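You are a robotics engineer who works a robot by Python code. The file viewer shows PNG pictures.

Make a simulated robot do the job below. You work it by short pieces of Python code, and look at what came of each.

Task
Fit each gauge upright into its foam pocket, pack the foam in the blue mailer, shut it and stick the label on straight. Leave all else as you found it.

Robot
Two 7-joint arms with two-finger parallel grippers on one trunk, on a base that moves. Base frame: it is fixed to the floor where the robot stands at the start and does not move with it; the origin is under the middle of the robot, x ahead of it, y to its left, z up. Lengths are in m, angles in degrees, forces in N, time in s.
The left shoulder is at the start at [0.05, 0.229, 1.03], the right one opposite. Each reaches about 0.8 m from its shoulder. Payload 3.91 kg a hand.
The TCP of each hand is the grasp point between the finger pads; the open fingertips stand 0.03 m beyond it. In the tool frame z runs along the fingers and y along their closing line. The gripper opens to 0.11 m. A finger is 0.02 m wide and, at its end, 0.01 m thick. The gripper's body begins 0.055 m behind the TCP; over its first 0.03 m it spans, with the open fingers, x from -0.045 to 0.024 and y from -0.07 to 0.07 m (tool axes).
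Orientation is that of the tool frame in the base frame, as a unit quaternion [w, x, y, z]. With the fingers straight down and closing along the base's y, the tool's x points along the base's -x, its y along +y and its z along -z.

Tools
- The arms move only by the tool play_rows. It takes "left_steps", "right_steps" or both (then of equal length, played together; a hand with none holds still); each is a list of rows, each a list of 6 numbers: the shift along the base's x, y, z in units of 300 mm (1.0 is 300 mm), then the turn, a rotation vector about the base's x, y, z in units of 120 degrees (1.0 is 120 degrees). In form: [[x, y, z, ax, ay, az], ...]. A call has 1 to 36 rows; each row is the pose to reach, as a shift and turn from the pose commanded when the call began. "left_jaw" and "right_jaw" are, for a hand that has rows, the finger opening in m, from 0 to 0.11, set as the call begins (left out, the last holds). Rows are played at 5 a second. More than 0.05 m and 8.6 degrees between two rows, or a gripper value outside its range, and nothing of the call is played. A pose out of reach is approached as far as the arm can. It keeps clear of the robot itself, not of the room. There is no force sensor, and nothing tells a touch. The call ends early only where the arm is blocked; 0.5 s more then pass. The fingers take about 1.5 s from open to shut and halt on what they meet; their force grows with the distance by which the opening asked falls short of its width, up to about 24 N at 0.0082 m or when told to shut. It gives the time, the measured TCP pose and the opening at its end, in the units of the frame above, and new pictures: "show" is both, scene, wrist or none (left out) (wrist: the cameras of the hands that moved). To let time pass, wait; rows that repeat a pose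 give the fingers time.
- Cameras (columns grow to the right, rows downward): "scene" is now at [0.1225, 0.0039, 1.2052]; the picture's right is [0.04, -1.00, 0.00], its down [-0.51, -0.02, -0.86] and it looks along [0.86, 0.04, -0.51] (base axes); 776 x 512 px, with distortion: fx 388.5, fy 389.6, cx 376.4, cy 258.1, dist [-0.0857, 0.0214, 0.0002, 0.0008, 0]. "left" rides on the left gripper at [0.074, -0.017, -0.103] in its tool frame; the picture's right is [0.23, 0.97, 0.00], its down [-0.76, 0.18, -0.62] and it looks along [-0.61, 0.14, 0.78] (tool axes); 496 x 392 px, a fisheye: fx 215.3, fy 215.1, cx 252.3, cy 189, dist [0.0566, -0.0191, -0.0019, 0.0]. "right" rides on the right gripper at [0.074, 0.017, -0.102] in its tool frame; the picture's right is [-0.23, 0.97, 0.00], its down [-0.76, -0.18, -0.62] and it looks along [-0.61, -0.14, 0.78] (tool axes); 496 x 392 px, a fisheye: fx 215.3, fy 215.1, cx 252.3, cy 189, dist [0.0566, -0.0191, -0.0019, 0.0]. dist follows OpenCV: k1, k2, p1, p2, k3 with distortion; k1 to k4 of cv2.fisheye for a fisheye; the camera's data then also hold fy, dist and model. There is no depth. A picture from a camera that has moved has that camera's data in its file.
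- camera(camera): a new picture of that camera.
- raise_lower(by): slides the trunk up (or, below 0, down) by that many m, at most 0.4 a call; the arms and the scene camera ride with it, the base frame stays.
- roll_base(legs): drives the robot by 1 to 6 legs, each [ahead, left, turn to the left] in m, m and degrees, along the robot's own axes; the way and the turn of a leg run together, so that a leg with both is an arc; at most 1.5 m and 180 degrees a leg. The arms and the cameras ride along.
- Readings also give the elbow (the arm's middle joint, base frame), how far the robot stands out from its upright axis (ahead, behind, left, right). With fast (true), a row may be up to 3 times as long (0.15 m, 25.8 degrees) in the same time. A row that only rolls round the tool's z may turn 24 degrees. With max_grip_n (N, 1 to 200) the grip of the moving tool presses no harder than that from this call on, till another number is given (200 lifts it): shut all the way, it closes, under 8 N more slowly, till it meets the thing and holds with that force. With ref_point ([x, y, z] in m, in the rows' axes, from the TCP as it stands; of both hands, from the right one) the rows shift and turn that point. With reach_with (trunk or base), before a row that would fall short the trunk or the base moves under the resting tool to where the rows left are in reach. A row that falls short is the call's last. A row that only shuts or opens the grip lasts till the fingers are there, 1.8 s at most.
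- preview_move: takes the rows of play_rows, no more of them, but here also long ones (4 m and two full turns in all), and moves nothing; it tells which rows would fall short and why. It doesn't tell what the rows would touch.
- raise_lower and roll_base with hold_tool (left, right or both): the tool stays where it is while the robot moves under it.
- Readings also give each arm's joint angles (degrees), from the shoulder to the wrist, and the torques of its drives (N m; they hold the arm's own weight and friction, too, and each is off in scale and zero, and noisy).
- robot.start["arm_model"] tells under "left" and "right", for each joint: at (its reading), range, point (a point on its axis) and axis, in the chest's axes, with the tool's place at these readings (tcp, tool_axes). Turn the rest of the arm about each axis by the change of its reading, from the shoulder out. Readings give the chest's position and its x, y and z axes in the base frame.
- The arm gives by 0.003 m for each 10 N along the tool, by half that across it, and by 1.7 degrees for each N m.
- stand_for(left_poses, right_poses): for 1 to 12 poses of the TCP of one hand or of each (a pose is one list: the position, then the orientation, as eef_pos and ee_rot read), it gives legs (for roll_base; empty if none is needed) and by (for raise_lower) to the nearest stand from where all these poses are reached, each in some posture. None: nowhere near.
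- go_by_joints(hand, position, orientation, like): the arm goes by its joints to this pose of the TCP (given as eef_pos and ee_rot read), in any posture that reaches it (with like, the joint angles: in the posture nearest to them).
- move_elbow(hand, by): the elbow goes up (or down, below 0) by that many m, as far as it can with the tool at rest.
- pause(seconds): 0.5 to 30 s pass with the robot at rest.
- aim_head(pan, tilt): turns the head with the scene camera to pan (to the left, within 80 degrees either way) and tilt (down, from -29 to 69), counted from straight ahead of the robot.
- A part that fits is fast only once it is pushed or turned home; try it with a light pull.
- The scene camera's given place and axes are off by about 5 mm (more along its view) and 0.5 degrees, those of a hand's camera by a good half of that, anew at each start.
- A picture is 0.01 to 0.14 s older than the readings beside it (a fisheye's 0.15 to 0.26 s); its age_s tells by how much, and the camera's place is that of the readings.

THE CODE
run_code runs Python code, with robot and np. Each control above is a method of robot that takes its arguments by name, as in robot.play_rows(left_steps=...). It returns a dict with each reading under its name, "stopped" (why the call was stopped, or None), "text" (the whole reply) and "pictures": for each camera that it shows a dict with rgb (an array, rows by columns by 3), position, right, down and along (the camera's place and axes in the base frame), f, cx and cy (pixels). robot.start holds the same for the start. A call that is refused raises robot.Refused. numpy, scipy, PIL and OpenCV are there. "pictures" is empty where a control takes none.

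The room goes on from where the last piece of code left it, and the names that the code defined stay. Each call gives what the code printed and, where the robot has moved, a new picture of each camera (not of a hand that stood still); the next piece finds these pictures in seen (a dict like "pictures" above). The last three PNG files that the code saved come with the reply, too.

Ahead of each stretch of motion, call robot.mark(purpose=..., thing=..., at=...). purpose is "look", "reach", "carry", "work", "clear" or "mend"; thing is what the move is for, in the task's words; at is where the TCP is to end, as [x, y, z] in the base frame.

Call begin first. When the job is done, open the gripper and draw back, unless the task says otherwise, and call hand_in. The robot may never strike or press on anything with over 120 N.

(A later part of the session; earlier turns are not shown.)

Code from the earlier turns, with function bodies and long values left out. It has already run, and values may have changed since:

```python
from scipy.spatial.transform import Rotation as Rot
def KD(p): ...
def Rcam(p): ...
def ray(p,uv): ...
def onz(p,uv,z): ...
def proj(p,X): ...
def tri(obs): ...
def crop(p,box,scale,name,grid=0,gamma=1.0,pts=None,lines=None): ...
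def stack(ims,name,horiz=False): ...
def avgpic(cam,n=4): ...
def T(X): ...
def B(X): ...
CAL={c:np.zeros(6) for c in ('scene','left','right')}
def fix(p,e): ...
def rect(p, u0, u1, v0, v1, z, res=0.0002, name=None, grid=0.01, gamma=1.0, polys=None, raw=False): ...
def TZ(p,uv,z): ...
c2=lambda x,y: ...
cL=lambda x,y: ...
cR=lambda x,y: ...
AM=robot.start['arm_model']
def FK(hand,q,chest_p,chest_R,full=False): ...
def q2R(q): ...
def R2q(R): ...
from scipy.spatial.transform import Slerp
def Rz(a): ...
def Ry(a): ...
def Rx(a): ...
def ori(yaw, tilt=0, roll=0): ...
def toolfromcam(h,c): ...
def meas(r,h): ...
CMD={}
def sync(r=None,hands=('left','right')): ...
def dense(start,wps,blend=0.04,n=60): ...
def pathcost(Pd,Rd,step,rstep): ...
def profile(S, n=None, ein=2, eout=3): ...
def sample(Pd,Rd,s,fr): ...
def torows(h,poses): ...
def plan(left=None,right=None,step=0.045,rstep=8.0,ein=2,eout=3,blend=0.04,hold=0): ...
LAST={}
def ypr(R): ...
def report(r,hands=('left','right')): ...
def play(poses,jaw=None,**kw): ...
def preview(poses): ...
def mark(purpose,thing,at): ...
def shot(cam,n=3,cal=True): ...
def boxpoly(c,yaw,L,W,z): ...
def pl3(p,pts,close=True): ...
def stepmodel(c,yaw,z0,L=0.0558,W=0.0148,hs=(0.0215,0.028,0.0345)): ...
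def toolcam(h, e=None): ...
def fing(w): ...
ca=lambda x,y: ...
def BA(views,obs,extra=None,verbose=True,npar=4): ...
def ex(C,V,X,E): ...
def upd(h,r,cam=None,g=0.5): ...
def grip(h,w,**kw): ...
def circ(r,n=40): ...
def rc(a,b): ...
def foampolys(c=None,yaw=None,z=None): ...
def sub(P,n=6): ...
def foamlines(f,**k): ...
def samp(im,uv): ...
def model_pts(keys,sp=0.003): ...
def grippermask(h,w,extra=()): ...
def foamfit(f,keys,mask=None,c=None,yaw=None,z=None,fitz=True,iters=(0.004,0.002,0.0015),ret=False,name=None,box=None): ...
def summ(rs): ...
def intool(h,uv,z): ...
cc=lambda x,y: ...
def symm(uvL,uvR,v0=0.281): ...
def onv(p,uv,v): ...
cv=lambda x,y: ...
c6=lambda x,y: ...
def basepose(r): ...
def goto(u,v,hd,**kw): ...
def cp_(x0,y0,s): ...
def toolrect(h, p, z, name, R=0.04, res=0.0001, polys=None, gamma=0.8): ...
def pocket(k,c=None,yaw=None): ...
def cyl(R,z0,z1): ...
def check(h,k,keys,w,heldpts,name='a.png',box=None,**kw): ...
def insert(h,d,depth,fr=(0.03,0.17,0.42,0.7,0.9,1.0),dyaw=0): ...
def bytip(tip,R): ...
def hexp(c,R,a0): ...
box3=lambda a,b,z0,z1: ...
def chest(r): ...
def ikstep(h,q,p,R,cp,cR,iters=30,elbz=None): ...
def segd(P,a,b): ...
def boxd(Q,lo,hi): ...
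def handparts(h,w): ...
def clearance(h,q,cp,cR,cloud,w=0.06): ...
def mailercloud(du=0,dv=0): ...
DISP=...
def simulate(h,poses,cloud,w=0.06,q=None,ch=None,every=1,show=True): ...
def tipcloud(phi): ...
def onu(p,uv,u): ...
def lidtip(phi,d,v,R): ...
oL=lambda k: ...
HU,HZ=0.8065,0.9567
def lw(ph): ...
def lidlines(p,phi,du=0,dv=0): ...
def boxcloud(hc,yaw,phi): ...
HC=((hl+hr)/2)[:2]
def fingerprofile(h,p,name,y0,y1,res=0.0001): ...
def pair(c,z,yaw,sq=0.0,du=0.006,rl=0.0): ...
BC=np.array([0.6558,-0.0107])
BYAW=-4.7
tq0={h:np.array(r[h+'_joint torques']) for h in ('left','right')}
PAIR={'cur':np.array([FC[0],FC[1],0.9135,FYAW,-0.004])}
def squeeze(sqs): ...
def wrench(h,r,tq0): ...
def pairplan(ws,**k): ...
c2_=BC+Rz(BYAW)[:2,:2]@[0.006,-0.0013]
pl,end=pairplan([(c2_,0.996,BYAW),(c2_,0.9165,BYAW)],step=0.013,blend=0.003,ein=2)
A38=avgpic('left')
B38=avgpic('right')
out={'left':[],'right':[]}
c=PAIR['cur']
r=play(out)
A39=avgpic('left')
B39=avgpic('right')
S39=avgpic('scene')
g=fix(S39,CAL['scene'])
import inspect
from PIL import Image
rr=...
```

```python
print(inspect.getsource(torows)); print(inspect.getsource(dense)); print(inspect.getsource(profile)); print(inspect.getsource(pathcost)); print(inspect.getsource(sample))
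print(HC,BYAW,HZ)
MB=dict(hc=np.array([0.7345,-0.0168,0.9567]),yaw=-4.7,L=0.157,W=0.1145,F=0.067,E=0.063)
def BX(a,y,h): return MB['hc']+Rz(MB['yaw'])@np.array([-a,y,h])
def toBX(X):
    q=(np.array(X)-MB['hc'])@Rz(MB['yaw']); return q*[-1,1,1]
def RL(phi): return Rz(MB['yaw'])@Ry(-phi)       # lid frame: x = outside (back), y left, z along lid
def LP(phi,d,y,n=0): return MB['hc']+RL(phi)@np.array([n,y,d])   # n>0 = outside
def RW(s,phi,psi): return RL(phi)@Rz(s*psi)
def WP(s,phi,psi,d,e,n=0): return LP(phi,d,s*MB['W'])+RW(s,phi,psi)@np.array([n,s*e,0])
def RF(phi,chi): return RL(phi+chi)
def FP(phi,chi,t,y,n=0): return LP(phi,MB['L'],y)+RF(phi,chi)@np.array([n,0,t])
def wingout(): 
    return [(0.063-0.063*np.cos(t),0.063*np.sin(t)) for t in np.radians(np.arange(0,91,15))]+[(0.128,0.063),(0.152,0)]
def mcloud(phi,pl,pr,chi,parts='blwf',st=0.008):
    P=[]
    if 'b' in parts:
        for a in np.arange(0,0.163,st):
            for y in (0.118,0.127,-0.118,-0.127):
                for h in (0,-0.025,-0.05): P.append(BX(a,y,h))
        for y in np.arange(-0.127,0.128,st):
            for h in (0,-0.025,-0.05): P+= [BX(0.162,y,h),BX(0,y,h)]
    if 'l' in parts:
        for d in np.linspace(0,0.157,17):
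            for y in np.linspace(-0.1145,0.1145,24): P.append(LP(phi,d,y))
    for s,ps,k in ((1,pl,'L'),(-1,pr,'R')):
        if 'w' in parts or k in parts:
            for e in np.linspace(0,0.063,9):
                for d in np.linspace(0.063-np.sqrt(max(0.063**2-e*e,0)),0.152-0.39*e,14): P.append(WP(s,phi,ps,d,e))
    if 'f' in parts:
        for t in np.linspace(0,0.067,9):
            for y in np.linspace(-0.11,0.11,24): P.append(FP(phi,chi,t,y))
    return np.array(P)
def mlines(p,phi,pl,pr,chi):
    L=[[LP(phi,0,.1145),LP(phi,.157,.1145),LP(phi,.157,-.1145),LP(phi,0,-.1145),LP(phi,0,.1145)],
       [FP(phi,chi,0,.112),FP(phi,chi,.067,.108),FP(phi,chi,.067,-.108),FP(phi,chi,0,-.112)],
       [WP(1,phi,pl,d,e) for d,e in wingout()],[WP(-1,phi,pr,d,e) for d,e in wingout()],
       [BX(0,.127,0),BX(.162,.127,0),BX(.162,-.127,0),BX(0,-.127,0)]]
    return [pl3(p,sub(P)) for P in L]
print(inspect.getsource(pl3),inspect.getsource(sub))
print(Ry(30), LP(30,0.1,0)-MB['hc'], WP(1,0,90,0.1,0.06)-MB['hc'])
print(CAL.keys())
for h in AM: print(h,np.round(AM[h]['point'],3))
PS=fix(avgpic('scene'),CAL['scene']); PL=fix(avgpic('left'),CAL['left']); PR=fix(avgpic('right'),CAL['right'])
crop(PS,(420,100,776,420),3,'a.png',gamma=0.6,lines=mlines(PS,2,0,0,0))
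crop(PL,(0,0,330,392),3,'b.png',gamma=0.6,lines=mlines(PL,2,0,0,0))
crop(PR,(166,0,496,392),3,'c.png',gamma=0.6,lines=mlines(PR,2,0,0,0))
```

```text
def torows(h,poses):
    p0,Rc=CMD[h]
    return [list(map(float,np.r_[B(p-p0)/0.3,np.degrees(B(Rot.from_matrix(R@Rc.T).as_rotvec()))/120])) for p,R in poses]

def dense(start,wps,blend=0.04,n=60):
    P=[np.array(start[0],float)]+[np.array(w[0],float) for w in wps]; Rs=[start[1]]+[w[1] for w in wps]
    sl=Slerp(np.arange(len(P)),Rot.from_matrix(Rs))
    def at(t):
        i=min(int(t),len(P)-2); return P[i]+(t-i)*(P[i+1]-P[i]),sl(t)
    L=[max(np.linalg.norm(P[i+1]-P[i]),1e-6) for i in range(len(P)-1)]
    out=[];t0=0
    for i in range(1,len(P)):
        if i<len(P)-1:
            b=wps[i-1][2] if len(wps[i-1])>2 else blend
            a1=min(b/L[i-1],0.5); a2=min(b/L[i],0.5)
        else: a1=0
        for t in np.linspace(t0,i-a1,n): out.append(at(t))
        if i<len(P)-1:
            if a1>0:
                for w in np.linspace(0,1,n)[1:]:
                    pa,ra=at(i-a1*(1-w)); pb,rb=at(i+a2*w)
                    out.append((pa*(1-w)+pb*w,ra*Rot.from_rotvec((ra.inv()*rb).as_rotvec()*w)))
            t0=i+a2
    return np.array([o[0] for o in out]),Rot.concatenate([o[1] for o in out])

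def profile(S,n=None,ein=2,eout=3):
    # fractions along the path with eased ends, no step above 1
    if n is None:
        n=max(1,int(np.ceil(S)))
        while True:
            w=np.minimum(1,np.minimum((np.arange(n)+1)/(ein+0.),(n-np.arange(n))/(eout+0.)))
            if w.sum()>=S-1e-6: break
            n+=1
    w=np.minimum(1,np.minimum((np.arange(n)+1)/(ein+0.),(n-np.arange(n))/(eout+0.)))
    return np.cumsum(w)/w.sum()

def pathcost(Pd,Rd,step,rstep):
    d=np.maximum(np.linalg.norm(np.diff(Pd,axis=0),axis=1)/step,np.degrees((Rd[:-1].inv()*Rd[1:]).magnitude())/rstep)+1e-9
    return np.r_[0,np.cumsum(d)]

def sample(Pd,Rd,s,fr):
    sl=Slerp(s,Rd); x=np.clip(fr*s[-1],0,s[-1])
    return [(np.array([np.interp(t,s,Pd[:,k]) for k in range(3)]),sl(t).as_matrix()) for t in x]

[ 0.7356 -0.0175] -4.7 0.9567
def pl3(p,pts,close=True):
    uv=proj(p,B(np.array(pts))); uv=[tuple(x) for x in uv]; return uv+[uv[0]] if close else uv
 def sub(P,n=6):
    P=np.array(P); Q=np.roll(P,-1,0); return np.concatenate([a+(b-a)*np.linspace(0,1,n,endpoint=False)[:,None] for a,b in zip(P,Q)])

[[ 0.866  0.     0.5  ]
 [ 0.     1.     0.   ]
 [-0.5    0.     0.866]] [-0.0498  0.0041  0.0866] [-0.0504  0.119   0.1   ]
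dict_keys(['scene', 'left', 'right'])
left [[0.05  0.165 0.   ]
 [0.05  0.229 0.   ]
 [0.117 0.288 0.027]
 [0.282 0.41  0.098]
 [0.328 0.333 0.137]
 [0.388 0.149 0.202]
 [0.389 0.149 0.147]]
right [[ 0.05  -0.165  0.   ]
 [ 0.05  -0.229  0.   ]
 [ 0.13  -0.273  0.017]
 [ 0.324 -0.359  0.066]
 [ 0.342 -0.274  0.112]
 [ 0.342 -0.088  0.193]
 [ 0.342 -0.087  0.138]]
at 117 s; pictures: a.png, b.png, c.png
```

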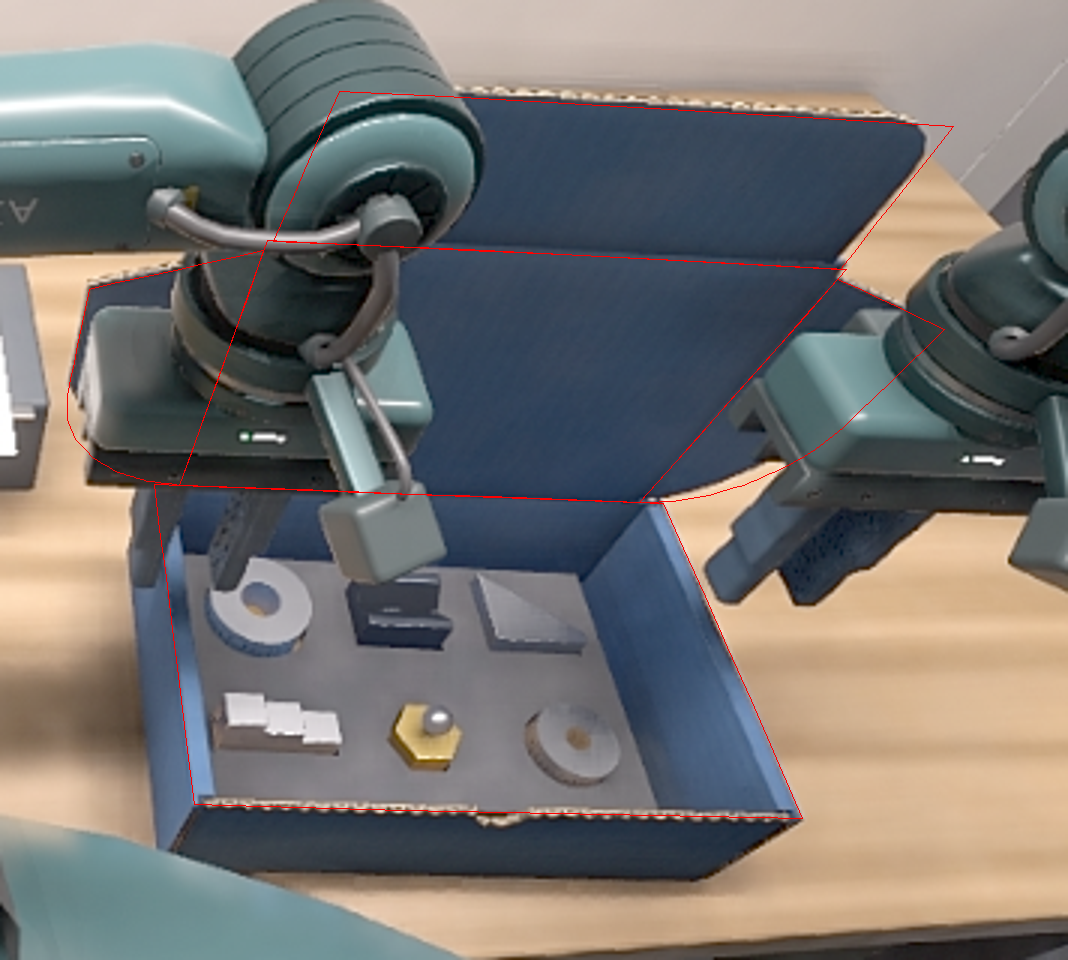

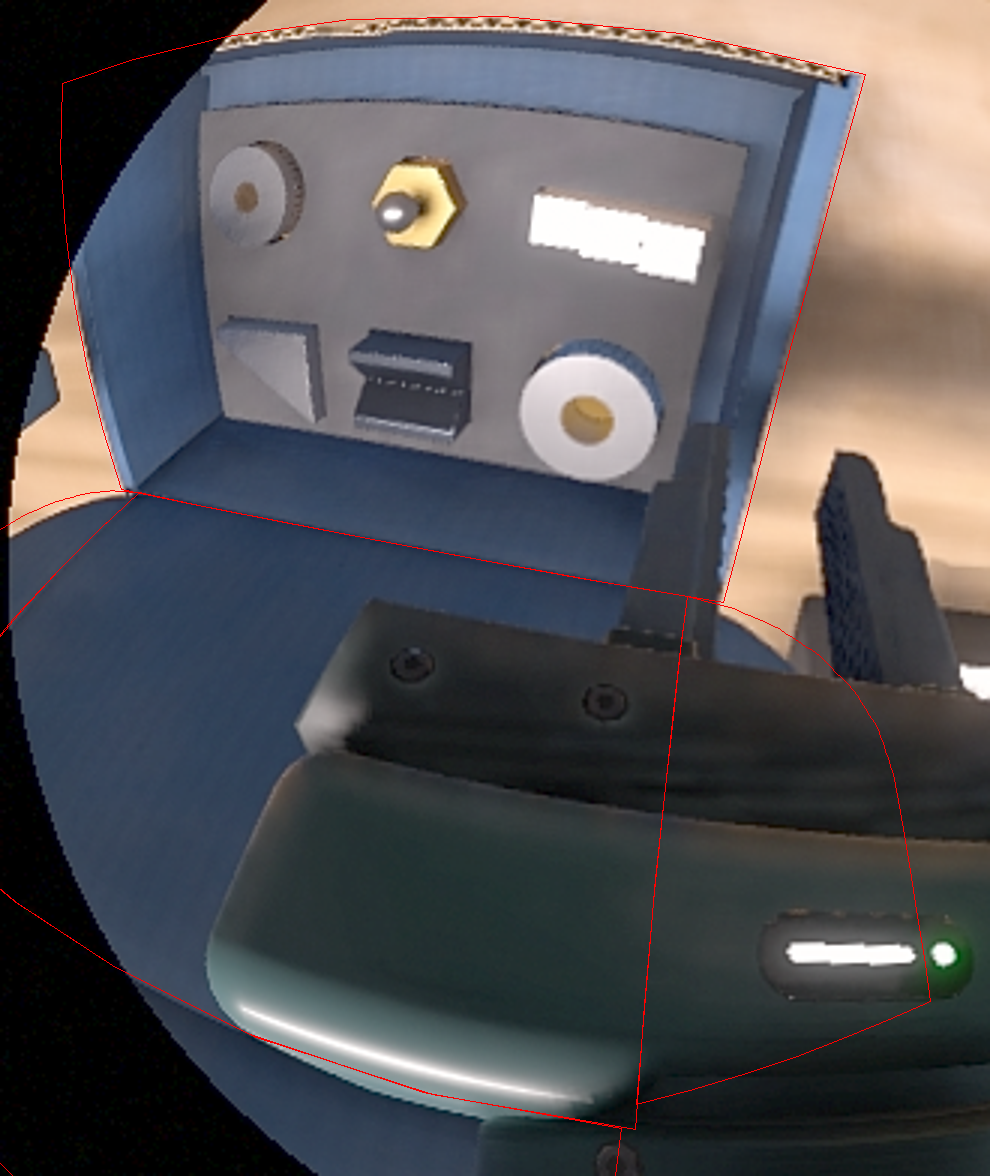

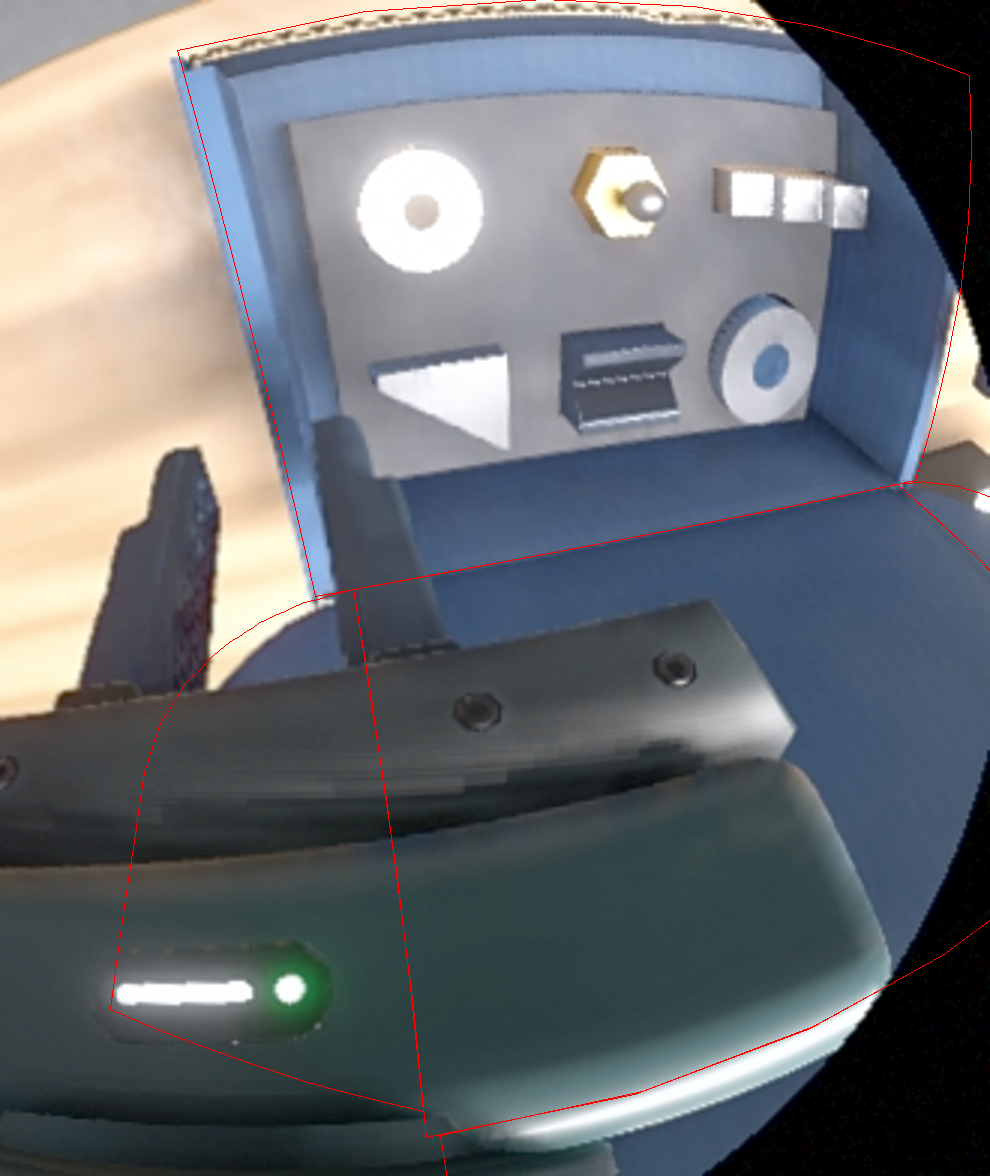

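```python
SG={'left':1,'right':-1}
def wingpose(h,phi,psi,tilt=60,d=0.105,e=0.048,back=0.0,extra=0.0,n=0.0):
    # pads' contact point (10 mm short of the finger ends) at (d,e) on the wing; tilt is relative to the lid
    s=SG[h]; R=RW(s,phi,psi)@ori(s*90,tilt+extra)
    return (WP(s,phi,psi,d,e,n)-(0.02+back)*R[:,2],R)
def vchest(D,z,y=0.0,hd=None):
    hd=MB['yaw'] if hd is None else hd
    c=BX(D,y,0); c[2]=z; return c,Rz(hd)
def interp(a,b,n):
    sl=Slerp([0,1],Rot.from_matrix([a[1],b[1]])); return [(a[0]+(b[0]-a[0])*t,sl(t).as_matrix()) for t in np.linspace(0,1,n+1)[1:]]
def qfor(h,D,z):
    # carry the present posture to the new stand with the tool held
    r=LAST['r']; q=np.array(r[h+'_joint angles']); c0=chest(r); c1=vchest(D,z)
    for cp,cR in interp(c0,c1,12): q,e=ikstep(h,q,*CMD[h],cp,cR)
    return q,e
for D in (0.55,0.60):
  for z in (1.255,1.15):
    print('==',D,z)
    for h in ('left',):
        q,e=qfor(h,D,z); ch=vchest(D,z); print(h,np.round(q),round(e,4))
        seq=interp(CMD[h],wingpose(h,2,0,back=0.04),12)+[wingpose(h,2,0)]+[wingpose(h,2,ps) for ps in np.linspace(0,92,10)]+[wingpose(h,ph,92,extra=-(ph-2)*0.35) for ph in np.linspace(2,40,6)]
        simulate(h,seq,mcloud(2,0,0,0,'b'),0.02,q,ch,every=4)
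```

```text
== 0.55 1.255
left [  79.   32.  -83.   93. -100.   91. -120.] 0.0
0 [0.684 0.122 1.021] e0.000 q [  78   34  -81   90  -95   91 -118] elb [0.53 0.39 1.2 ] {'t-': 0.035, 't+': 0.037, 'f-': 0.057}
4 [0.707 0.149 1.047] e0.000 q [  74   38  -72   78  -77   90 -108] elb [0.52 0.41 1.19] {'t-': 0.065, 't+': 0.068, 'f-': 0.086}
8 [0.73  0.177 1.072] e0.000 q [ 69  44 -64  71 -62  85 -93] elb [0.5  0.43 1.18] {'t-': 0.101, 't+': 0.102, 'f-': 0.122}
12 [0.745 0.163 1.072] e0.000 q [ 63  46 -61  73 -53  72 -78] elb [0.48 0.45 1.16] {'t+': 0.096, 't-': 0.097, 'f+': 0.113}
16 [0.711 0.156 1.07 ] e0.000 q [ 58  63 -67 107 -76  32 -36] elb [0.41 0.51 1.18] {'t+': 0.091, 't-': 0.096, 'f+': 0.104}
20 [0.68  0.123 1.069] e0.015 q [  37   47  -52  130 -164   64   52] elb [0.41 0.46 1.08] {'t-': 0.084, 't+': 0.084, 'f+': 0.095}
24 [0.661 0.102 1.06 ] e0.011 q [ 104   25 -132  129 -164   89  129] elb [0.55 0.35 1.31] {'t-': 0.078, 't+': 0.079, 'body': 0.081}
28 [0.62  0.105 1.007] e0.058 q [  98   -4 -147  124 -164  115  164] elb [0.56 0.19 1.28] {'body': 0.039, 't-': 0.053, 'f-': 0.053}
== 0.55 1.15
left [  87.   31.  -76.   93.  -92.  103. -119.] 0.0
0 [0.684 0.122 1.021] e0.000 q [  86   32  -74   90  -88  103 -116] elb [0.54 0.38 1.14] {'t-': 0.035, 't+': 0.037, 'f-': 0.057}
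4 [0.707 0.149 1.047] e0.000 q [  83   37  -66   77  -73  101 -102] elb [0.53 0.4  1.13] {'t-': 0.065, 't+': 0.068, 'f-': 0.086}
8 [0.73  0.177 1.072] e0.000 q [ 79  43 -60  71 -60  94 -83] elb [0.51 0.43 1.11] {'t-': 0.101, 't+': 0.102, 'f-': 0.122}
12 [0.745 0.163 1.072] e0.000 q [ 72  46 -57  76 -54  78 -66] elb [0.49 0.45 1.09] {'t+': 0.096, 't-': 0.097, 'f+': 0.113}
16 [0.711 0.156 1.07 ] e0.000 q [ 69  64 -62 109 -76  43 -24] elb [0.42 0.51 1.1 ] {'t+': 0.091, 't-': 0.096, 'f+': 0.104}
20 [0.68  0.123 1.069] e0.000 q [  69   53  -65  133 -147   71   61] elb [0.46 0.47 1.09] {'t+': 0.09, 't-': 0.091, 'body': 0.099}
24 [0.661 0.102 1.06 ] e0.003 q [  77   38  -81  135 -164  100   86] elb [0.52 0.41 1.1 ] {'t-': 0.081, 't+': 0.083, 'body': 0.083}
28 [0.62  0.105 1.007] e0.004 q [ 116    3 -147  138 -164  111  157] elb [0.54 0.23 1.27] {'body': 0.022, 'wrist': 0.038, 't-': 0.039}
== 0.6 1.255
left [  80.   27.  -83.   79.  -99.   90. -128.] 0.0
0 [0.684 0.122 1.021] e0.000 q [  79   27  -81   75  -95   91 -126] elb [0.49 0.36 1.21] {'t-': 0.035, 't+': 0.037, 'f-': 0.057}
4 [0.707 0.149 1.047] e0.000 q [  77   29  -71   60  -79   93 -116] elb [0.49 0.37 1.2 ] {'t-': 0.065, 't+': 0.068, 'f-': 0.086}
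8 [0.73  0.177 1.072] e0.000 q [  73   33  -63   51  -65   91 -100] elb [0.48 0.39 1.19] {'t-': 0.101, 't+': 0.102, 'f-': 0.122}
12 [0.745 0.163 1.072] e0.000 q [ 67  35 -58  54 -57  79 -83] elb [0.46 0.4  1.16] {'t+': 0.096, 't-': 0.097, 'f+': 0.113}
16 [0.711 0.156 1.07 ] e0.000 q [ 57  54 -62  95 -75  38 -41] elb [0.39 0.48 1.16] {'t+': 0.091, 't-': 0.096, 'f+': 0.104}
20 [0.68  0.123 1.069] e0.000 q [  41   44  -52  120 -162   60   47] elb [0.39 0.44 1.09] {'t+': 0.09, 't-': 0.091, 'body': 0.099}
24 [0.661 0.102 1.06 ] e0.017 q [ 100   28 -126  120 -164   81  121] elb [0.49 0.37 1.29] {'t-': 0.075, 't+': 0.075, 'body': 0.079}
28 [0.62  0.105 1.007] e0.062 q [ 101   -2 -147  117 -164  105  162] elb [0.51 0.21 1.3 ] {'body': 0.041, 't-': 0.05, 'f-': 0.051}
== 0.6 1.15
left [  88.   26.  -77.   79.  -94.  102. -128.] 0.0
0 [0.684 0.122 1.021] e0.000 q [  88   26  -75   74  -90  102 -125] elb [0.5  0.35 1.15] {'t-': 0.035, 't+': 0.037, 'f-': 0.057}
4 [0.707 0.149 1.047] e0.000 q [  86   28  -67   59  -76  103 -111] elb [0.5  0.36 1.14] {'t-': 0.065, 't+': 0.068, 'f-': 0.086}
8 [0.73  0.177 1.072] e0.000 q [ 83  32 -60  51 -64  99 -92] elb [0.49 0.38 1.13] {'t-': 0.101, 't+': 0.102, 'f-': 0.122}
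12 [0.745 0.163 1.072] e0.000 q [ 76  36 -55  57 -58  85 -72] elb [0.47 0.4  1.1 ] {'t+': 0.096, 't-': 0.097, 'f+': 0.113}
16 [0.711 0.156 1.07 ] e0.000 q [ 69  55 -59  97 -76  48 -30] elb [0.41 0.49 1.09] {'t+': 0.091, 't-': 0.096, 'f+': 0.104}
20 [0.68  0.123 1.069] e0.000 q [  69   49  -64  123 -145   66   55] elb [0.43 0.46 1.08] {'t+': 0.09, 't-': 0.091, 'body': 0.099}
24 [0.661 0.102 1.06 ] e0.003 q [  76   37  -78  125 -164   92   81] elb [0.47 0.41 1.09] {'t-': 0.081, 't+': 0.082, 'body': 0.082}
28 [0.62  0.105 1.007] e0.016 q [ 119    5 -147  130 -164  100  155] elb [0.49 0.25 1.28] {'body': 0.027, 't-': 0.041, 'f-': 0.042}
at 117 s; pictures: none, as the robot has not moved
```

```python
def hand(h,tilt,dyaw=0,roll=0): return ori(MB['yaw']+SG[h]*(90+dyaw),tilt,roll)
def tipat(X,R): return (np.array(X)-0.03*R[:,2],R)
for D,z in ((0.54,1.255),(0.54,1.2)):
    print('==',D,z); ch=vchest(D,z)
    h='left'; q,e=qfor(h,D,z); R=hand(h,45)
    seq=interp(CMD[h],tipat(WP(1,2,0,0.10,0.035),R),12)+[tipat(WP(1,2,ps,0.10,0.045),R) for ps in np.linspace(0,120,6)]+[tipat(WP(1,ph,95,0.11,0.03),R) for ph in np.linspace(2,60,6)]
    seq+=interp(seq[-1],tipat(BX(0.19,0.05,0.02),R),4)
    simulate(h,seq,mcloud(2,0,0,0,'b'),0.02,q,ch,every=4)
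    h='right'; q,e=qfor(h,D,z); R=hand(h,45)
    seq=interp(CMD[h],tipat(FP(2,0,0.05,-0.08,0.015),R),12)+[tipat(FP(2,c_,0.05,-0.08,0.01),R) for c_ in np.linspace(0,110,6)]
    seq+=interp(seq[-1],tipat(WP(-1,2,0,0.10,0.045,0.015),R),4)+[tipat(WP(-1,2,ps,0.10,0.045),R) for ps in np.linspace(0,120,6)]+[tipat(WP(-1,ph,95,0.11,0.03),R) for ph in np.linspace(2,60,6)]
    seq+=interp(seq[-1],tipat(BX(0.13,-0.03,0.0),hand(h,30)),4)
    simulate(h,seq,mcloud(2,0,0,0,'b'),0.02,q,ch,every=4)
print(BX(0.54,0,0),toBX(CMD['left'][0]),toBX(CMD['right'][0]))
```

```text
== 0.54 1.255
0 [0.684 0.118 1.02 ] e0.000 q [  78   34  -81   93  -96   91 -114] elb [0.54 0.39 1.2 ] {'t-': 0.034, 't+': 0.035, 'f-': 0.056}
4 [0.706 0.131 1.041] e0.000 q [ 75  37 -74  84 -83  89 -99] elb [0.53 0.4  1.19] {'t-': 0.055, 't+': 0.056, 'f-': 0.077}
8 [0.728 0.144 1.062] e0.000 q [ 72  41 -68  79 -73  83 -80] elb [0.52 0.42 1.19] {'t+': 0.079, 't-': 0.079, 'f-': 0.1}
12 [0.746 0.164 1.078] e0.000 q [ 69  46 -64  79 -66  76 -64] elb [0.5  0.44 1.18] {'t+': 0.101, 't-': 0.101, 'f+': 0.122}
16 [0.697 0.118 1.076] e0.000 q [ 67  48 -66  94 -70  68 -53] elb [0.49 0.45 1.18] {'t+': 0.091, 't-': 0.091, 'f+': 0.107}
20 [0.672 0.122 1.065] e0.000 q [ 64  52 -66 100 -71  65 -52] elb [0.47 0.47 1.17] {'t-': 0.08, 't+': 0.08, 'f-': 0.096}
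24 [0.614 0.111 1.005] e0.000 q [ 56  56 -70 111 -78  55 -49] elb [0.44 0.48 1.16] {'t+': 0.023, 't-': 0.025, 'f+': 0.035}
27 [0.551 0.07  0.998] e0.000 q [ 54  55 -75 123 -92  49 -33] elb [0.45 0.48 1.15] {'t-': 0.015, 'f-': 0.029, 't+': 0.04}
0 [ 0.664 -0.139  1.029] e0.000 q [  94   33 -103   93  -83   78 -114] elb [ 0.48 -0.38  1.27] {'t+': 0.043, 't-': 0.043, 'f+': 0.064}
4 [ 0.689 -0.131  1.086] e0.000 q [ 95  34 -96  82 -66  81 -99] elb [ 0.48 -0.38  1.28] {'t-': 0.095, 't+': 0.1, 'f-': 0.115}
8 [ 0.715 -0.124  1.143] e0.000 q [ 96  36 -91  76 -54  77 -77] elb [ 0.47 -0.39  1.28] {'t-': 0.154, 't+': 0.157, 'f-': 0.171}
12 [ 0.729 -0.118  1.185] e0.000 q [ 97  39 -90  79 -49  68 -56] elb [ 0.46 -0.41  1.29] {'t-': 0.2, 't+': 0.201, 'f-': 0.216}
16 [ 0.671 -0.113  1.145] e0.000 q [ 95  48 -92  97 -53  59 -51] elb [ 0.43 -0.44  1.27] {'t+': 0.163, 't-': 0.163, 'f+': 0.176}
20 [ 0.716 -0.177  1.09 ] e0.000 q [ 88  47 -92  81 -50  64 -68] elb [ 0.43 -0.44  1.25] {'t-': 0.107, 't+': 0.107, 'f-': 0.126}
24 [ 0.684 -0.179  1.077] e0.000 q [ 87  53 -93  90 -52  60 -66] elb [ 0.41 -0.46  1.24] {'t-': 0.095, 't+': 0.095, 'f-': 0.115}
28 [ 0.69  -0.147  1.087] e0.000 q [ 88  49 -93  90 -53  58 -61] elb [ 0.43 -0.44  1.25] {'t-': 0.102, 't+': 0.102, 'f-': 0.118}
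32 [ 0.622 -0.141  1.029] e0.000 q [ 83  57 -98 106 -59  47 -59] elb [ 0.39 -0.47  1.23] {'t+': 0.044, 't-': 0.044, 'f+': 0.06}
36 [ 0.604 -0.073  0.989] e0.000 q [  88   43 -108  110  -80   42  -33] elb [ 0.45 -0.42  1.24] {'t-': 0.016, 'f-': 0.022, 't+': 0.047}
37 [ 0.601 -0.051  0.983] e0.000 q [  90   38 -110  109  -84   43  -25] elb [ 0.47 -0.4   1.25] {'t-': 0.011, 'f-': 0.015, 't+': 0.042}
== 0.54 1.2
0 [0.684 0.118 1.02 ] e0.000 q [  82   34  -78   94  -92   97 -113] elb [0.54 0.38 1.17] {'t-': 0.034, 't+': 0.035, 'f-': 0.056}
4 [0.706 0.131 1.041] e0.000 q [ 80  36 -71  84 -80  95 -96] elb [0.54 0.4  1.16] {'t-': 0.055, 't+': 0.056, 'f-': 0.077}
8 [0.728 0.144 1.062] e0.000 q [ 77  41 -65  79 -71  88 -76] elb [0.52 0.42 1.15] {'t+': 0.079, 't-': 0.079, 'f-': 0.1}
12 [0.746 0.164 1.078] e0.000 q [ 74  46 -62  80 -65  80 -59] elb [0.5  0.44 1.15] {'t+': 0.101, 't-': 0.101, 'f+': 0.122}
16 [0.697 0.118 1.076] e0.000 q [ 72  48 -63  95 -68  73 -48] elb [0.5  0.45 1.14] {'t+': 0.091, 't-': 0.091, 'f+': 0.107}
20 [0.672 0.122 1.065] e0.000 q [ 70  52 -63 101 -68  70 -47] elb [0.48 0.47 1.14] {'t-': 0.08, 't+': 0.08, 'f-': 0.096}
24 [0.614 0.111 1.005] e0.000 q [ 61  57 -67 114 -75  60 -44] elb [0.45 0.49 1.12] {'t+': 0.023, 't-': 0.025, 'f+': 0.035}
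27 [0.551 0.07  0.998] e0.000 q [ 60  56 -71 127 -87  54 -28] elb [0.45 0.48 1.11] {'t-': 0.015, 'f-': 0.029, 't+': 0.04}
0 [ 0.664 -0.139  1.029] e0.000 q [ 100   33 -100   93  -78   84 -115] elb [ 0.48 -0.38  1.24] {'t+': 0.043, 't-': 0.043, 'f+': 0.064}
4 [ 0.689 -0.131  1.086] e0.000 q [100  33 -95  81 -62  86 -97] elb [ 0.48 -0.38  1.25] {'t-': 0.095, 't+': 0.1, 'f-': 0.115}
8 [ 0.715 -0.124  1.143] e0.000 q [102  35 -91  74 -51  81 -75] elb [ 0.47 -0.39  1.25] {'t-': 0.154, 't+': 0.157, 'f-': 0.171}
12 [ 0.729 -0.118  1.185] e0.000 q [104  38 -90  75 -46  73 -54] elb [ 0.46 -0.4   1.26] {'t-': 0.2, 't+': 0.201, 'f-': 0.216}
16 [ 0.671 -0.113  1.145] e0.000 q [102  47 -92  95 -49  63 -48] elb [ 0.43 -0.44  1.25] {'t+': 0.163, 't-': 0.163, 'f+': 0.176}
20 [ 0.716 -0.177  1.09 ] e0.000 q [ 94  47 -92  81 -48  68 -64] elb [ 0.43 -0.44  1.22] {'t-': 0.107, 't+': 0.107, 'f-': 0.126}
24 [ 0.684 -0.179  1.077] e0.000 q [ 94  53 -93  90 -49  65 -62] elb [ 0.41 -0.46  1.21] {'t-': 0.095, 't+': 0.095, 'f-': 0.115}
28 [ 0.69  -0.147  1.087] e0.000 q [ 95  49 -93  90 -50  63 -58] elb [ 0.43 -0.44  1.22] {'t-': 0.102, 't+': 0.102, 'f-': 0.118}
32 [ 0.622 -0.141  1.029] e0.000 q [ 91  58 -98 108 -56  52 -55] elb [ 0.39 -0.47  1.2 ] {'t+': 0.044, 't-': 0.044, 'f+': 0.06}
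36 [ 0.604 -0.073  0.989] e0.000 q [  95   45 -106  112  -74   47  -31] elb [ 0.44 -0.43  1.22] {'t-': 0.016, 'f-': 0.022, 't+': 0.047}
37 [ 0.601 -0.051  0.983] e0.000 q [  97   39 -108  112  -78   47  -24] elb [ 0.46 -0.41  1.22] {'t-': 0.011, 'f-': 0.015, 't+': 0.042}
[0.1963 0.0274 0.9567] [0.0669 0.1264 0.0583] [ 0.0669 -0.1298  0.0583]
at 117 s; pictures: none, as the robot has not moved
```

```python
mark('reach','mailer lid',CMD['left'][0])
old={h:CMD[h] for h in CMD}
r=goto(0.200,0.027,-4.7,hold_tool='both')
for h in CMD: print(h,CMD[h][0]-old[h][0],ypr(CMD[h][1]))
print(r['text'])
PS=fix(avgpic('scene'),CAL['scene'])
crop(PS,(180,60,580,400),3,'a.png',gamma=0.6,lines=mlines(PS,2,0,0,0))
```

```text
t 122.4 stopped None chest [0.1968 0.0293 1.2557]
left pos [0.6769 0.1169 1.015 ] err mm [-0.7  0.2 -0.2] ypr [-4.97 -0.23 -0.23] rerr [ 0.1 -0.   0.1] w 0.0236 
   q [77.8, 33.3, -83.0, 96.3, -100.3, 91.4, -118.0] tq [11.23, 1.27, 6.38, 1.16, -0.05, -0.1, -0.12] elbow [0.5418 0.3858 1.199 ]
right pos [ 0.6562 -0.137   1.0151] err mm [-0.8 -0.4 -0.6] ypr [-4.63  0.12  0.23] rerr [ 0.  -0.  -0.1] w 0.0245 
   q [95.7, 32.1, -106.6, 95.9, -86.5, 76.3, -117.4] tq [14.83, -0.41, 5.87, -1.2, -0.07, -0.02, 0.13] elbow [ 0.4878 -0.3713  1.2783]
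base (array([0.1982, 0.027 ]), np.float64(-4.5))
left [-0.0006  0.0021  0.0002] [-5.03 -0.23 -0.12]
right [-0.0002  0.004   0.0007] [-4.56  0.11  0.27]
time: 122.4
left_eef_pos: [0.6635, 0.1778, 1.015]
left_ee_rot: [0.002, -0.002, 1.0, 0.002]
left_width: 0.0236
left_joint angles: [77.8, 33.3, -83.0, 96.3, -100.3, 91.4, -118.0]
left_joint torques: [11.23, 1.27, 6.38, 1.16, -0.05, -0.1, -0.12]
left_elbow: [0.5046, 0.4333, 1.199]
right_eef_pos: [0.6659, -0.077, 1.0151]
right_ee_rot: [-0.001, -0.005, 1.0, -0.002]
right_width: 0.0245
right_joint angles: [95.7, 32.1, -106.6, 95.9, -86.5, 76.3, -117.4]
right_joint torques: [14.83, -0.41, 5.87, -1.2, -0.07, -0.02, 0.13]
right_elbow: [0.5194, -0.3256, 1.2783]
trunk travel left (down, up): [-0.476, 0.027]
robot x, y, heading: [0.1949, 0.0448, 0.7]
stands out: [0.519, 0.295, 0.446, 0.445]
chest position: [0.1933, 0.047, 1.2557]
chest axes: [[1.0, 0.0092, 0.0002], [-0.0092, 1.0, -0.0002], [-0.0002, 0.0002, 1.0]]
head pan, tilt: [0.0, 51.9]
at 122 s; pictures: scene, right, a.png
```

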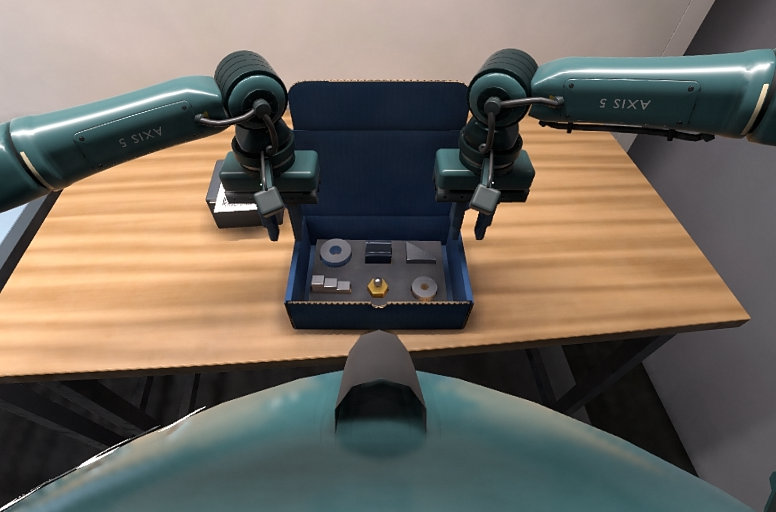

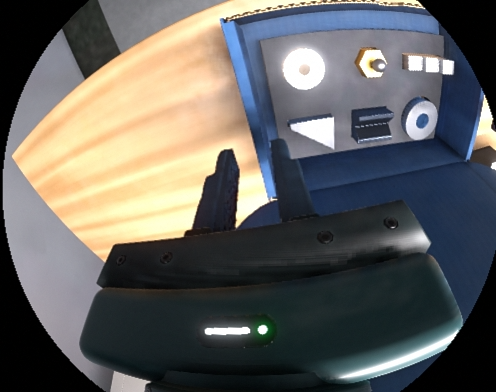

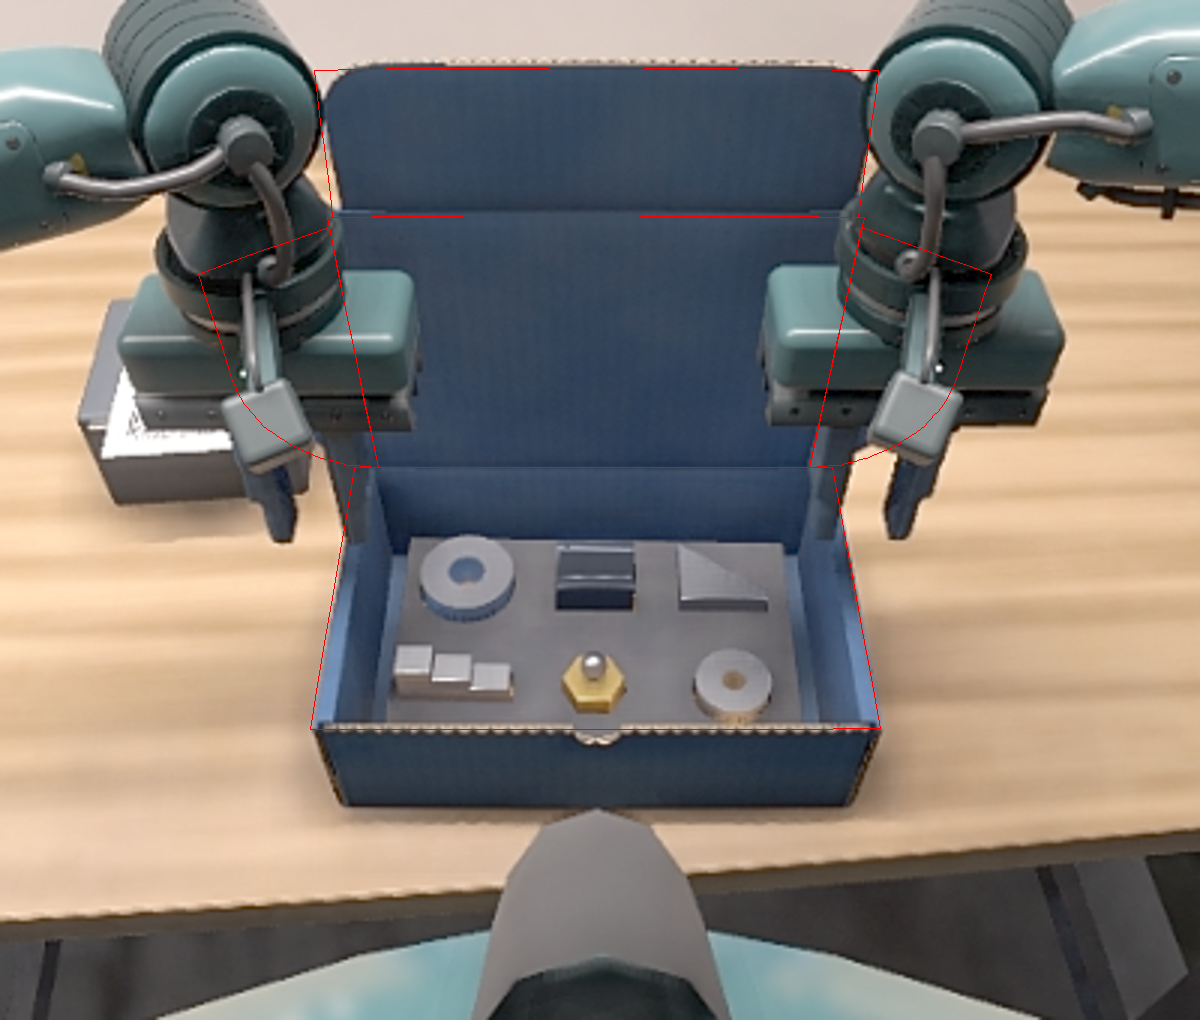

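```python
PH0=1.2
RLh=hand('left',45); RRh=hand('right',45)
def hori(yaw,tilt=0,roll=0): return ori(MB['yaw']+yaw,tilt,roll)
Lp=tipat(WP(1,PH0,0,0.10,0.035,0.0015),RLh)
wl=[(BX(0.072,0.205,0.125),hori(48,27),0.05),(Lp[0]-0.062*RLh[:,2]+[0,0,-0.008],RLh,0.025),Lp]
def flappush(phi,chi,y=-0.075,gap=0.0,R=None):
    R=RRh if R is None else R
    fw=BX(1,0,0)-BX(0,0,0)
    if chi<=90: X=FP(phi,chi,0.048+0.018*chi/90,y,0.003+gap)-0.0103*fw
    else: X=FP(phi,chi,0.0454+0.003*(chi-90)/20,y,0.003+gap)+0.0103*fw
    return tipat(X+0.01*R[:,0],R)
Rp=flappush(PH0,0,gap=0.012)
wr=[(BX(0.075,-0.165,0.19),hori(-45,25),0.06),(Rp[0]+(BX(0.0,-0.065,0.03)-BX(0,0,0)),RRh,0.03),Rp]
poses=plan(left=wl,right=wr)
clM=np.r_[mcloud(PH0,0,0,0),DISP] if np.ndim(DISP)==2 else mcloud(PH0,0,0,0)
print(np.shape(DISP))
simulate('left',poses['left'],clM,0.04); simulate('right',poses['right'],clM,0.005); preview(poses)
```

```text
(523, 3)
0 [0.678 0.122 1.02 ] e0.000 q [  78   34  -82   96  -98   92 -116] elb [0.54 0.39 1.2 ] {'body': 0.013, 'wrist': 0.017, 'fore': 0.03}
1 [0.678 0.132 1.029] e0.000 q [  78   35  -80   94  -94   94 -113] elb [0.54 0.4  1.2 ] {'body': 0.002, 'wrist': 0.018, 'fore': 0.034}
2 [0.678 0.142 1.037] e0.000 q [  78   37  -79   92  -90   95 -110] elb [0.53 0.4  1.21] {'body': -0.006, 'wrist': 0.021, 'rail': 0.034}
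3 [0.678 0.153 1.046] e0.000 q [  78   38  -77   91  -87   96 -106] elb [0.53 0.41 1.21] {'body': -0.008, 'wrist': 0.027, 'rail': 0.029}
4 [0.679 0.163 1.055] e0.000 q [  78   40  -76   89  -83   97 -102] elb [0.53 0.42 1.21] {'body': 0.004, 'rail': 0.027, 'f-': 0.031}
5 [0.681 0.171 1.063] e0.000 q [ 78  41 -74  87 -80  98 -98] elb [0.52 0.42 1.21] {'body': 0.016, 'rail': 0.025, 'f-': 0.029}
6 [0.684 0.179 1.071] e0.000 q [ 77  43 -73  86 -76  98 -94] elb [0.52 0.43 1.21] {'f-': 0.026, 'body': 0.029, 'rail': 0.029}
7 [0.689 0.186 1.079] e0.000 q [ 77  44 -72  84 -73  97 -91] elb [0.51 0.43 1.21] {'f-': 0.023, 't-': 0.032, 'rail': 0.036}
8 [0.696 0.19  1.086] e0.000 q [ 77  45 -70  82 -71  96 -87] elb [0.51 0.44 1.21] {'f-': 0.021, 't-': 0.027, 'rail': 0.047}
9 [0.705 0.194 1.092] e0.000 q [ 76  46 -69  80 -69  94 -83] elb [0.51 0.44 1.21] {'f-': 0.016, 't-': 0.022, 'rail': 0.057}
10 [0.715 0.195 1.098] e0.000 q [ 76  47 -68  79 -67  91 -79] elb [0.5  0.45 1.21] {'t-': 0.012, 'f-': 0.016, 't+': 0.063}
11 [0.727 0.196 1.103] e0.000 q [ 75  47 -67  78 -65  88 -75] elb [0.5  0.45 1.21] {'t-': 0.002, 'f-': 0.024, 't+': 0.049}
12 [0.739 0.195 1.107] e0.000 q [ 74  48 -66  77 -64  85 -71] elb [0.5  0.45 1.2 ] {'t-': 0.01, 'f-': 0.031, 't+': 0.036}
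13 [0.749 0.186 1.104] e0.000 q [ 73  48 -65  77 -64  79 -66] elb [0.5  0.45 1.2 ] {'t+': 0.019, 't-': 0.021, 'f+': 0.031}
14 [0.749 0.164 1.087] e0.000 q [ 71  46 -66  79 -65  76 -64] elb [0.5  0.45 1.19] {'f+': 0.018, 't+': 0.018, 't-': 0.022}
15 [0.748 0.153 1.078] e0.000 q [ 70  45 -67  79 -66  74 -64] elb [0.5  0.44 1.19] {'f+': 0.018, 't+': 0.018, 't-': 0.021}
0 [ 0.656 -0.139  1.025] e0.000 q [  96   33 -106   95  -84   78 -116] elb [ 0.48 -0.38  1.28] {'body': 0.012, 'wrist': 0.015, 'fore': 0.03}
1 [ 0.655 -0.145  1.044] e0.000 q [  97   34 -104   94  -79   80 -113] elb [ 0.48 -0.38  1.29] {'body': 0.0, 'wrist': 0.013, 'fore': 0.038}
2 [ 0.653 -0.151  1.064] e0.000 q [  98   35 -103   92  -74   83 -109] elb [ 0.48 -0.39  1.29] {'body': -0.008, 'wrist': 0.016, 'rail': 0.041}
3 [ 0.651 -0.156  1.083] e0.000 q [ 100   36 -101   90  -69   85 -106] elb [ 0.47 -0.39  1.29] {'body': -0.008, 'wrist': 0.021, 'rail': 0.043}
4 [ 0.651 -0.162  1.102] e0.000 q [ 101   38 -100   89  -65   87 -102] elb [ 0.47 -0.4   1.3 ] {'body': 0.001, 'wrist': 0.028, 'rail': 0.048}
5 [ 0.652 -0.166  1.119] e0.000 q [101  39 -99  87 -61  89 -97] elb [ 0.46 -0.4   1.3 ] {'body': 0.007, 'wrist': 0.039, 'f+': 0.051}
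6 [ 0.657 -0.17   1.136] e0.000 q [102  40 -98  84 -57  90 -93] elb [ 0.46 -0.4   1.3 ] {'body': 0.015, 'wrist': 0.05, 'f+': 0.052}
7 [ 0.664 -0.172  1.151] e0.000 q [102  40 -97  82 -54  89 -89] elb [ 0.46 -0.41  1.31] {'body': 0.033, 't+': 0.051, 'f+': 0.053}
8 [ 0.674 -0.173  1.165] e0.000 q [103  41 -97  79 -51  89 -85] elb [ 0.45 -0.41  1.31] {'f+': 0.045, 't+': 0.05, 'body': 0.053}
9 [ 0.687 -0.174  1.177] e0.000 q [103  41 -96  77 -49  87 -81] elb [ 0.45 -0.41  1.31] {'f+': 0.035, 't+': 0.036, 't-': 0.052}
10 [ 0.701 -0.173  1.189] e0.000 q [103  41 -95  74 -47  85 -76] elb [ 0.45 -0.41  1.31] {'t+': 0.023, 'f+': 0.031, 't-': 0.036}
11 [ 0.716 -0.173  1.2  ] e0.000 q [103  41 -95  72 -45  82 -72] elb [ 0.45 -0.41  1.31] {'t+': 0.019, 't-': 0.023, 'f+': 0.039}
12 [ 0.731 -0.17   1.21 ] e0.000 q [103  41 -94  71 -44  79 -67] elb [ 0.45 -0.41  1.31] {'t-': 0.022, 't+': 0.025, 'f-': 0.044}
13 [ 0.745 -0.146  1.208] e0.000 q [102  39 -94  71 -43  72 -62] elb [ 0.46 -0.4   1.31] {'t-': 0.012, 'f-': 0.024, 't+': 0.028}
14 [ 0.747 -0.12   1.196] e0.000 q [101  36 -95  72 -44  69 -60] elb [ 0.47 -0.39  1.3 ] {'f-': 0.007, 't-': 0.012, 't+': 0.028}
15 [ 0.748 -0.107  1.19 ] e0.000 q [101  35 -95  73 -45  67 -59] elb [ 0.47 -0.39  1.3 ] {'f-': 0.006, 't-': 0.012, 't+': 0.028}
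16 rows; every row is in reach
at 122 s; pictures: scene
```

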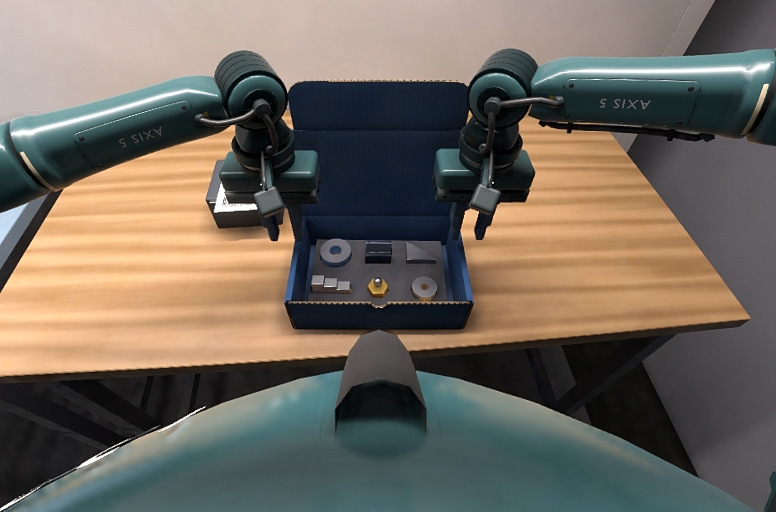

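```python
wl=[(BX(0.092,0.205,0.11),hori(30,18),0.06),(Lp[0]-0.072*RLh[:,2]+[0,0,-0.012],RLh,0.03),Lp]
wr=[(BX(0.098,-0.175,0.17),hori(-30,18),0.07),(Rp[0]+(BX(0.0,-0.075,0.035)-BX(0,0,0)),RRh,0.03),Rp]
poses=plan(left=wl,right=wr)
simulate('left',poses['left'],clM,0.04); simulate('right',poses['right'],clM,0.005); preview(poses)
```

```text
0 [0.676 0.125 1.021] e0.000 q [  78   34  -82   96  -98   93 -116] elb [0.54 0.39 1.2 ] {'body': 0.015, 'wrist': 0.02, 'fore': 0.033}
1 [0.672 0.141 1.031] e0.000 q [  78   37  -80   96  -94   95 -113] elb [0.53 0.4  1.21] {'body': 0.007, 'wrist': 0.026, 'fore': 0.042}
2 [0.668 0.158 1.042] e0.000 q [  78   39  -79   95  -89   97 -109] elb [0.53 0.41 1.21] {'body': 0.005, 'wrist': 0.034, 'rail': 0.045}
3 [0.667 0.171 1.052] e0.000 q [  78   41  -77   94  -85   98 -106] elb [0.52 0.42 1.21] {'body': 0.002, 'wrist': 0.042, 'rail': 0.043}
4 [0.67  0.181 1.061] e0.000 q [  78   43  -76   92  -82   98 -102] elb [0.52 0.43 1.21] {'body': 0.012, 'rail': 0.039, 'f-': 0.044}
5 [0.675 0.188 1.068] e0.000 q [ 78  44 -74  89 -79  98 -99] elb [0.51 0.44 1.21] {'body': 0.025, 'rail': 0.038, 'f-': 0.038}
6 [0.682 0.193 1.076] e0.000 q [ 78  45 -73  87 -76  98 -95] elb [0.51 0.44 1.21] {'f-': 0.033, 'body': 0.038, 'rail': 0.04}
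7 [0.69  0.197 1.082] e0.000 q [ 77  46 -72  85 -73  96 -92] elb [0.51 0.44 1.21] {'f-': 0.029, 't-': 0.035, 'rail': 0.046}
8 [0.7   0.199 1.088] e0.000 q [ 77  46 -70  82 -71  95 -88] elb [0.5  0.45 1.21] {'f-': 0.023, 't-': 0.029, 'rail': 0.055}
9 [0.71  0.2   1.094] e0.000 q [ 76  47 -69  80 -69  93 -84] elb [0.5  0.45 1.21] {'f-': 0.018, 't-': 0.02, 'rail': 0.064}
10 [0.72  0.201 1.1  ] e0.000 q [ 76  47 -68  79 -67  90 -80] elb [0.5  0.45 1.21] {'t-': 0.009, 'f-': 0.022, 't+': 0.06}
11 [0.731 0.202 1.105] e0.000 q [ 75  48 -67  77 -65  88 -76] elb [0.5  0.45 1.21] {'t-': 0.009, 'f-': 0.031, 't+': 0.048}
12 [0.741 0.2   1.109] e0.000 q [ 75  49 -66  77 -64  84 -71] elb [0.5  0.46 1.21] {'t-': 0.016, 't+': 0.035, 'f-': 0.037}
13 [0.75  0.186 1.103] e0.000 q [ 73  48 -66  77 -63  79 -66] elb [0.5  0.45 1.2 ] {'t+': 0.019, 't-': 0.022, 'f+': 0.03}
14 [0.749 0.164 1.086] e0.000 q [ 71  46 -67  78 -65  75 -64] elb [0.5  0.45 1.19] {'f+': 0.018, 't+': 0.018, 't-': 0.022}
15 [0.748 0.153 1.078] e0.000 q [ 71  45 -67  79 -65  74 -64] elb [0.5  0.44 1.19] {'f+': 0.018, 't+': 0.018, 't-': 0.021}
0 [ 0.653 -0.142  1.028] e0.000 q [  97   33 -106   96  -84   78 -116] elb [ 0.48 -0.38  1.28] {'body': 0.015, 'wrist': 0.018, 'fore': 0.034}
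1 [ 0.646 -0.152  1.052] e0.000 q [  98   36 -104   96  -78   82 -112] elb [ 0.47 -0.39  1.29] {'body': 0.007, 'wrist': 0.023, 'fore': 0.049}
2 [ 0.638 -0.162  1.076] e0.000 q [ 100   38 -103   95  -73   85 -109] elb [ 0.47 -0.4   1.3 ] {'body': 0.002, 'wrist': 0.032, 'rail': 0.057}
3 [ 0.636 -0.17   1.098] e0.000 q [ 102   40 -101   94  -68   88 -105] elb [ 0.46 -0.41  1.3 ] {'body': 0.01, 'wrist': 0.041, 'rail': 0.062}
4 [ 0.638 -0.175  1.116] e0.000 q [ 103   41 -100   91  -63   89 -101] elb [ 0.45 -0.41  1.31] {'body': 0.019, 'wrist': 0.05, 'f+': 0.065}
5 [ 0.644 -0.179  1.133] e0.000 q [103  42 -99  88 -60  90 -98] elb [ 0.45 -0.41  1.31] {'body': 0.023, 'wrist': 0.059, 'f+': 0.063}
6 [ 0.653 -0.181  1.148] e0.000 q [103  42 -98  85 -56  90 -94] elb [ 0.45 -0.41  1.31] {'body': 0.033, 't+': 0.061, 'f+': 0.063}
7 [ 0.665 -0.182  1.161] e0.000 q [103  42 -97  82 -53  90 -90] elb [ 0.45 -0.41  1.31] {'body': 0.049, 't+': 0.057, 'f+': 0.059}
8 [ 0.678 -0.183  1.173] e0.000 q [103  42 -97  79 -51  88 -86] elb [ 0.45 -0.41  1.31] {'f+': 0.048, 't+': 0.05, 't-': 0.066}
9 [ 0.692 -0.183  1.184] e0.000 q [103  42 -96  76 -48  87 -82] elb [ 0.45 -0.41  1.31] {'t+': 0.037, 'f+': 0.041, 't-': 0.051}
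10 [ 0.706 -0.182  1.196] e0.000 q [103  42 -95  73 -46  85 -77] elb [ 0.45 -0.41  1.31] {'t+': 0.029, 't-': 0.039, 'f+': 0.042}
11 [ 0.72  -0.182  1.207] e0.000 q [104  42 -95  71 -44  82 -72] elb [ 0.45 -0.41  1.31] {'t+': 0.031, 't-': 0.032, 'f+': 0.051}
12 [ 0.734 -0.178  1.217] e0.000 q [104  41 -95  70 -43  78 -67] elb [ 0.45 -0.41  1.31] {'t-': 0.031, 't+': 0.036, 'f-': 0.053}
13 [ 0.745 -0.146  1.208] e0.000 q [103  39 -95  71 -43  72 -62] elb [ 0.46 -0.4   1.31] {'t-': 0.012, 'f-': 0.025, 't+': 0.028}
14 [ 0.747 -0.12   1.196] e0.000 q [102  36 -95  72 -44  69 -60] elb [ 0.47 -0.39  1.31] {'f-': 0.008, 't-': 0.012, 't+': 0.028}
15 [ 0.748 -0.107  1.19 ] e0.000 q [101  35 -96  73 -44  67 -59] elb [ 0.47 -0.39  1.3 ] {'f-': 0.006, 't-': 0.012, 't+': 0.028}
16 rows; every row is in reach
at 122 s; pictures: scene
```

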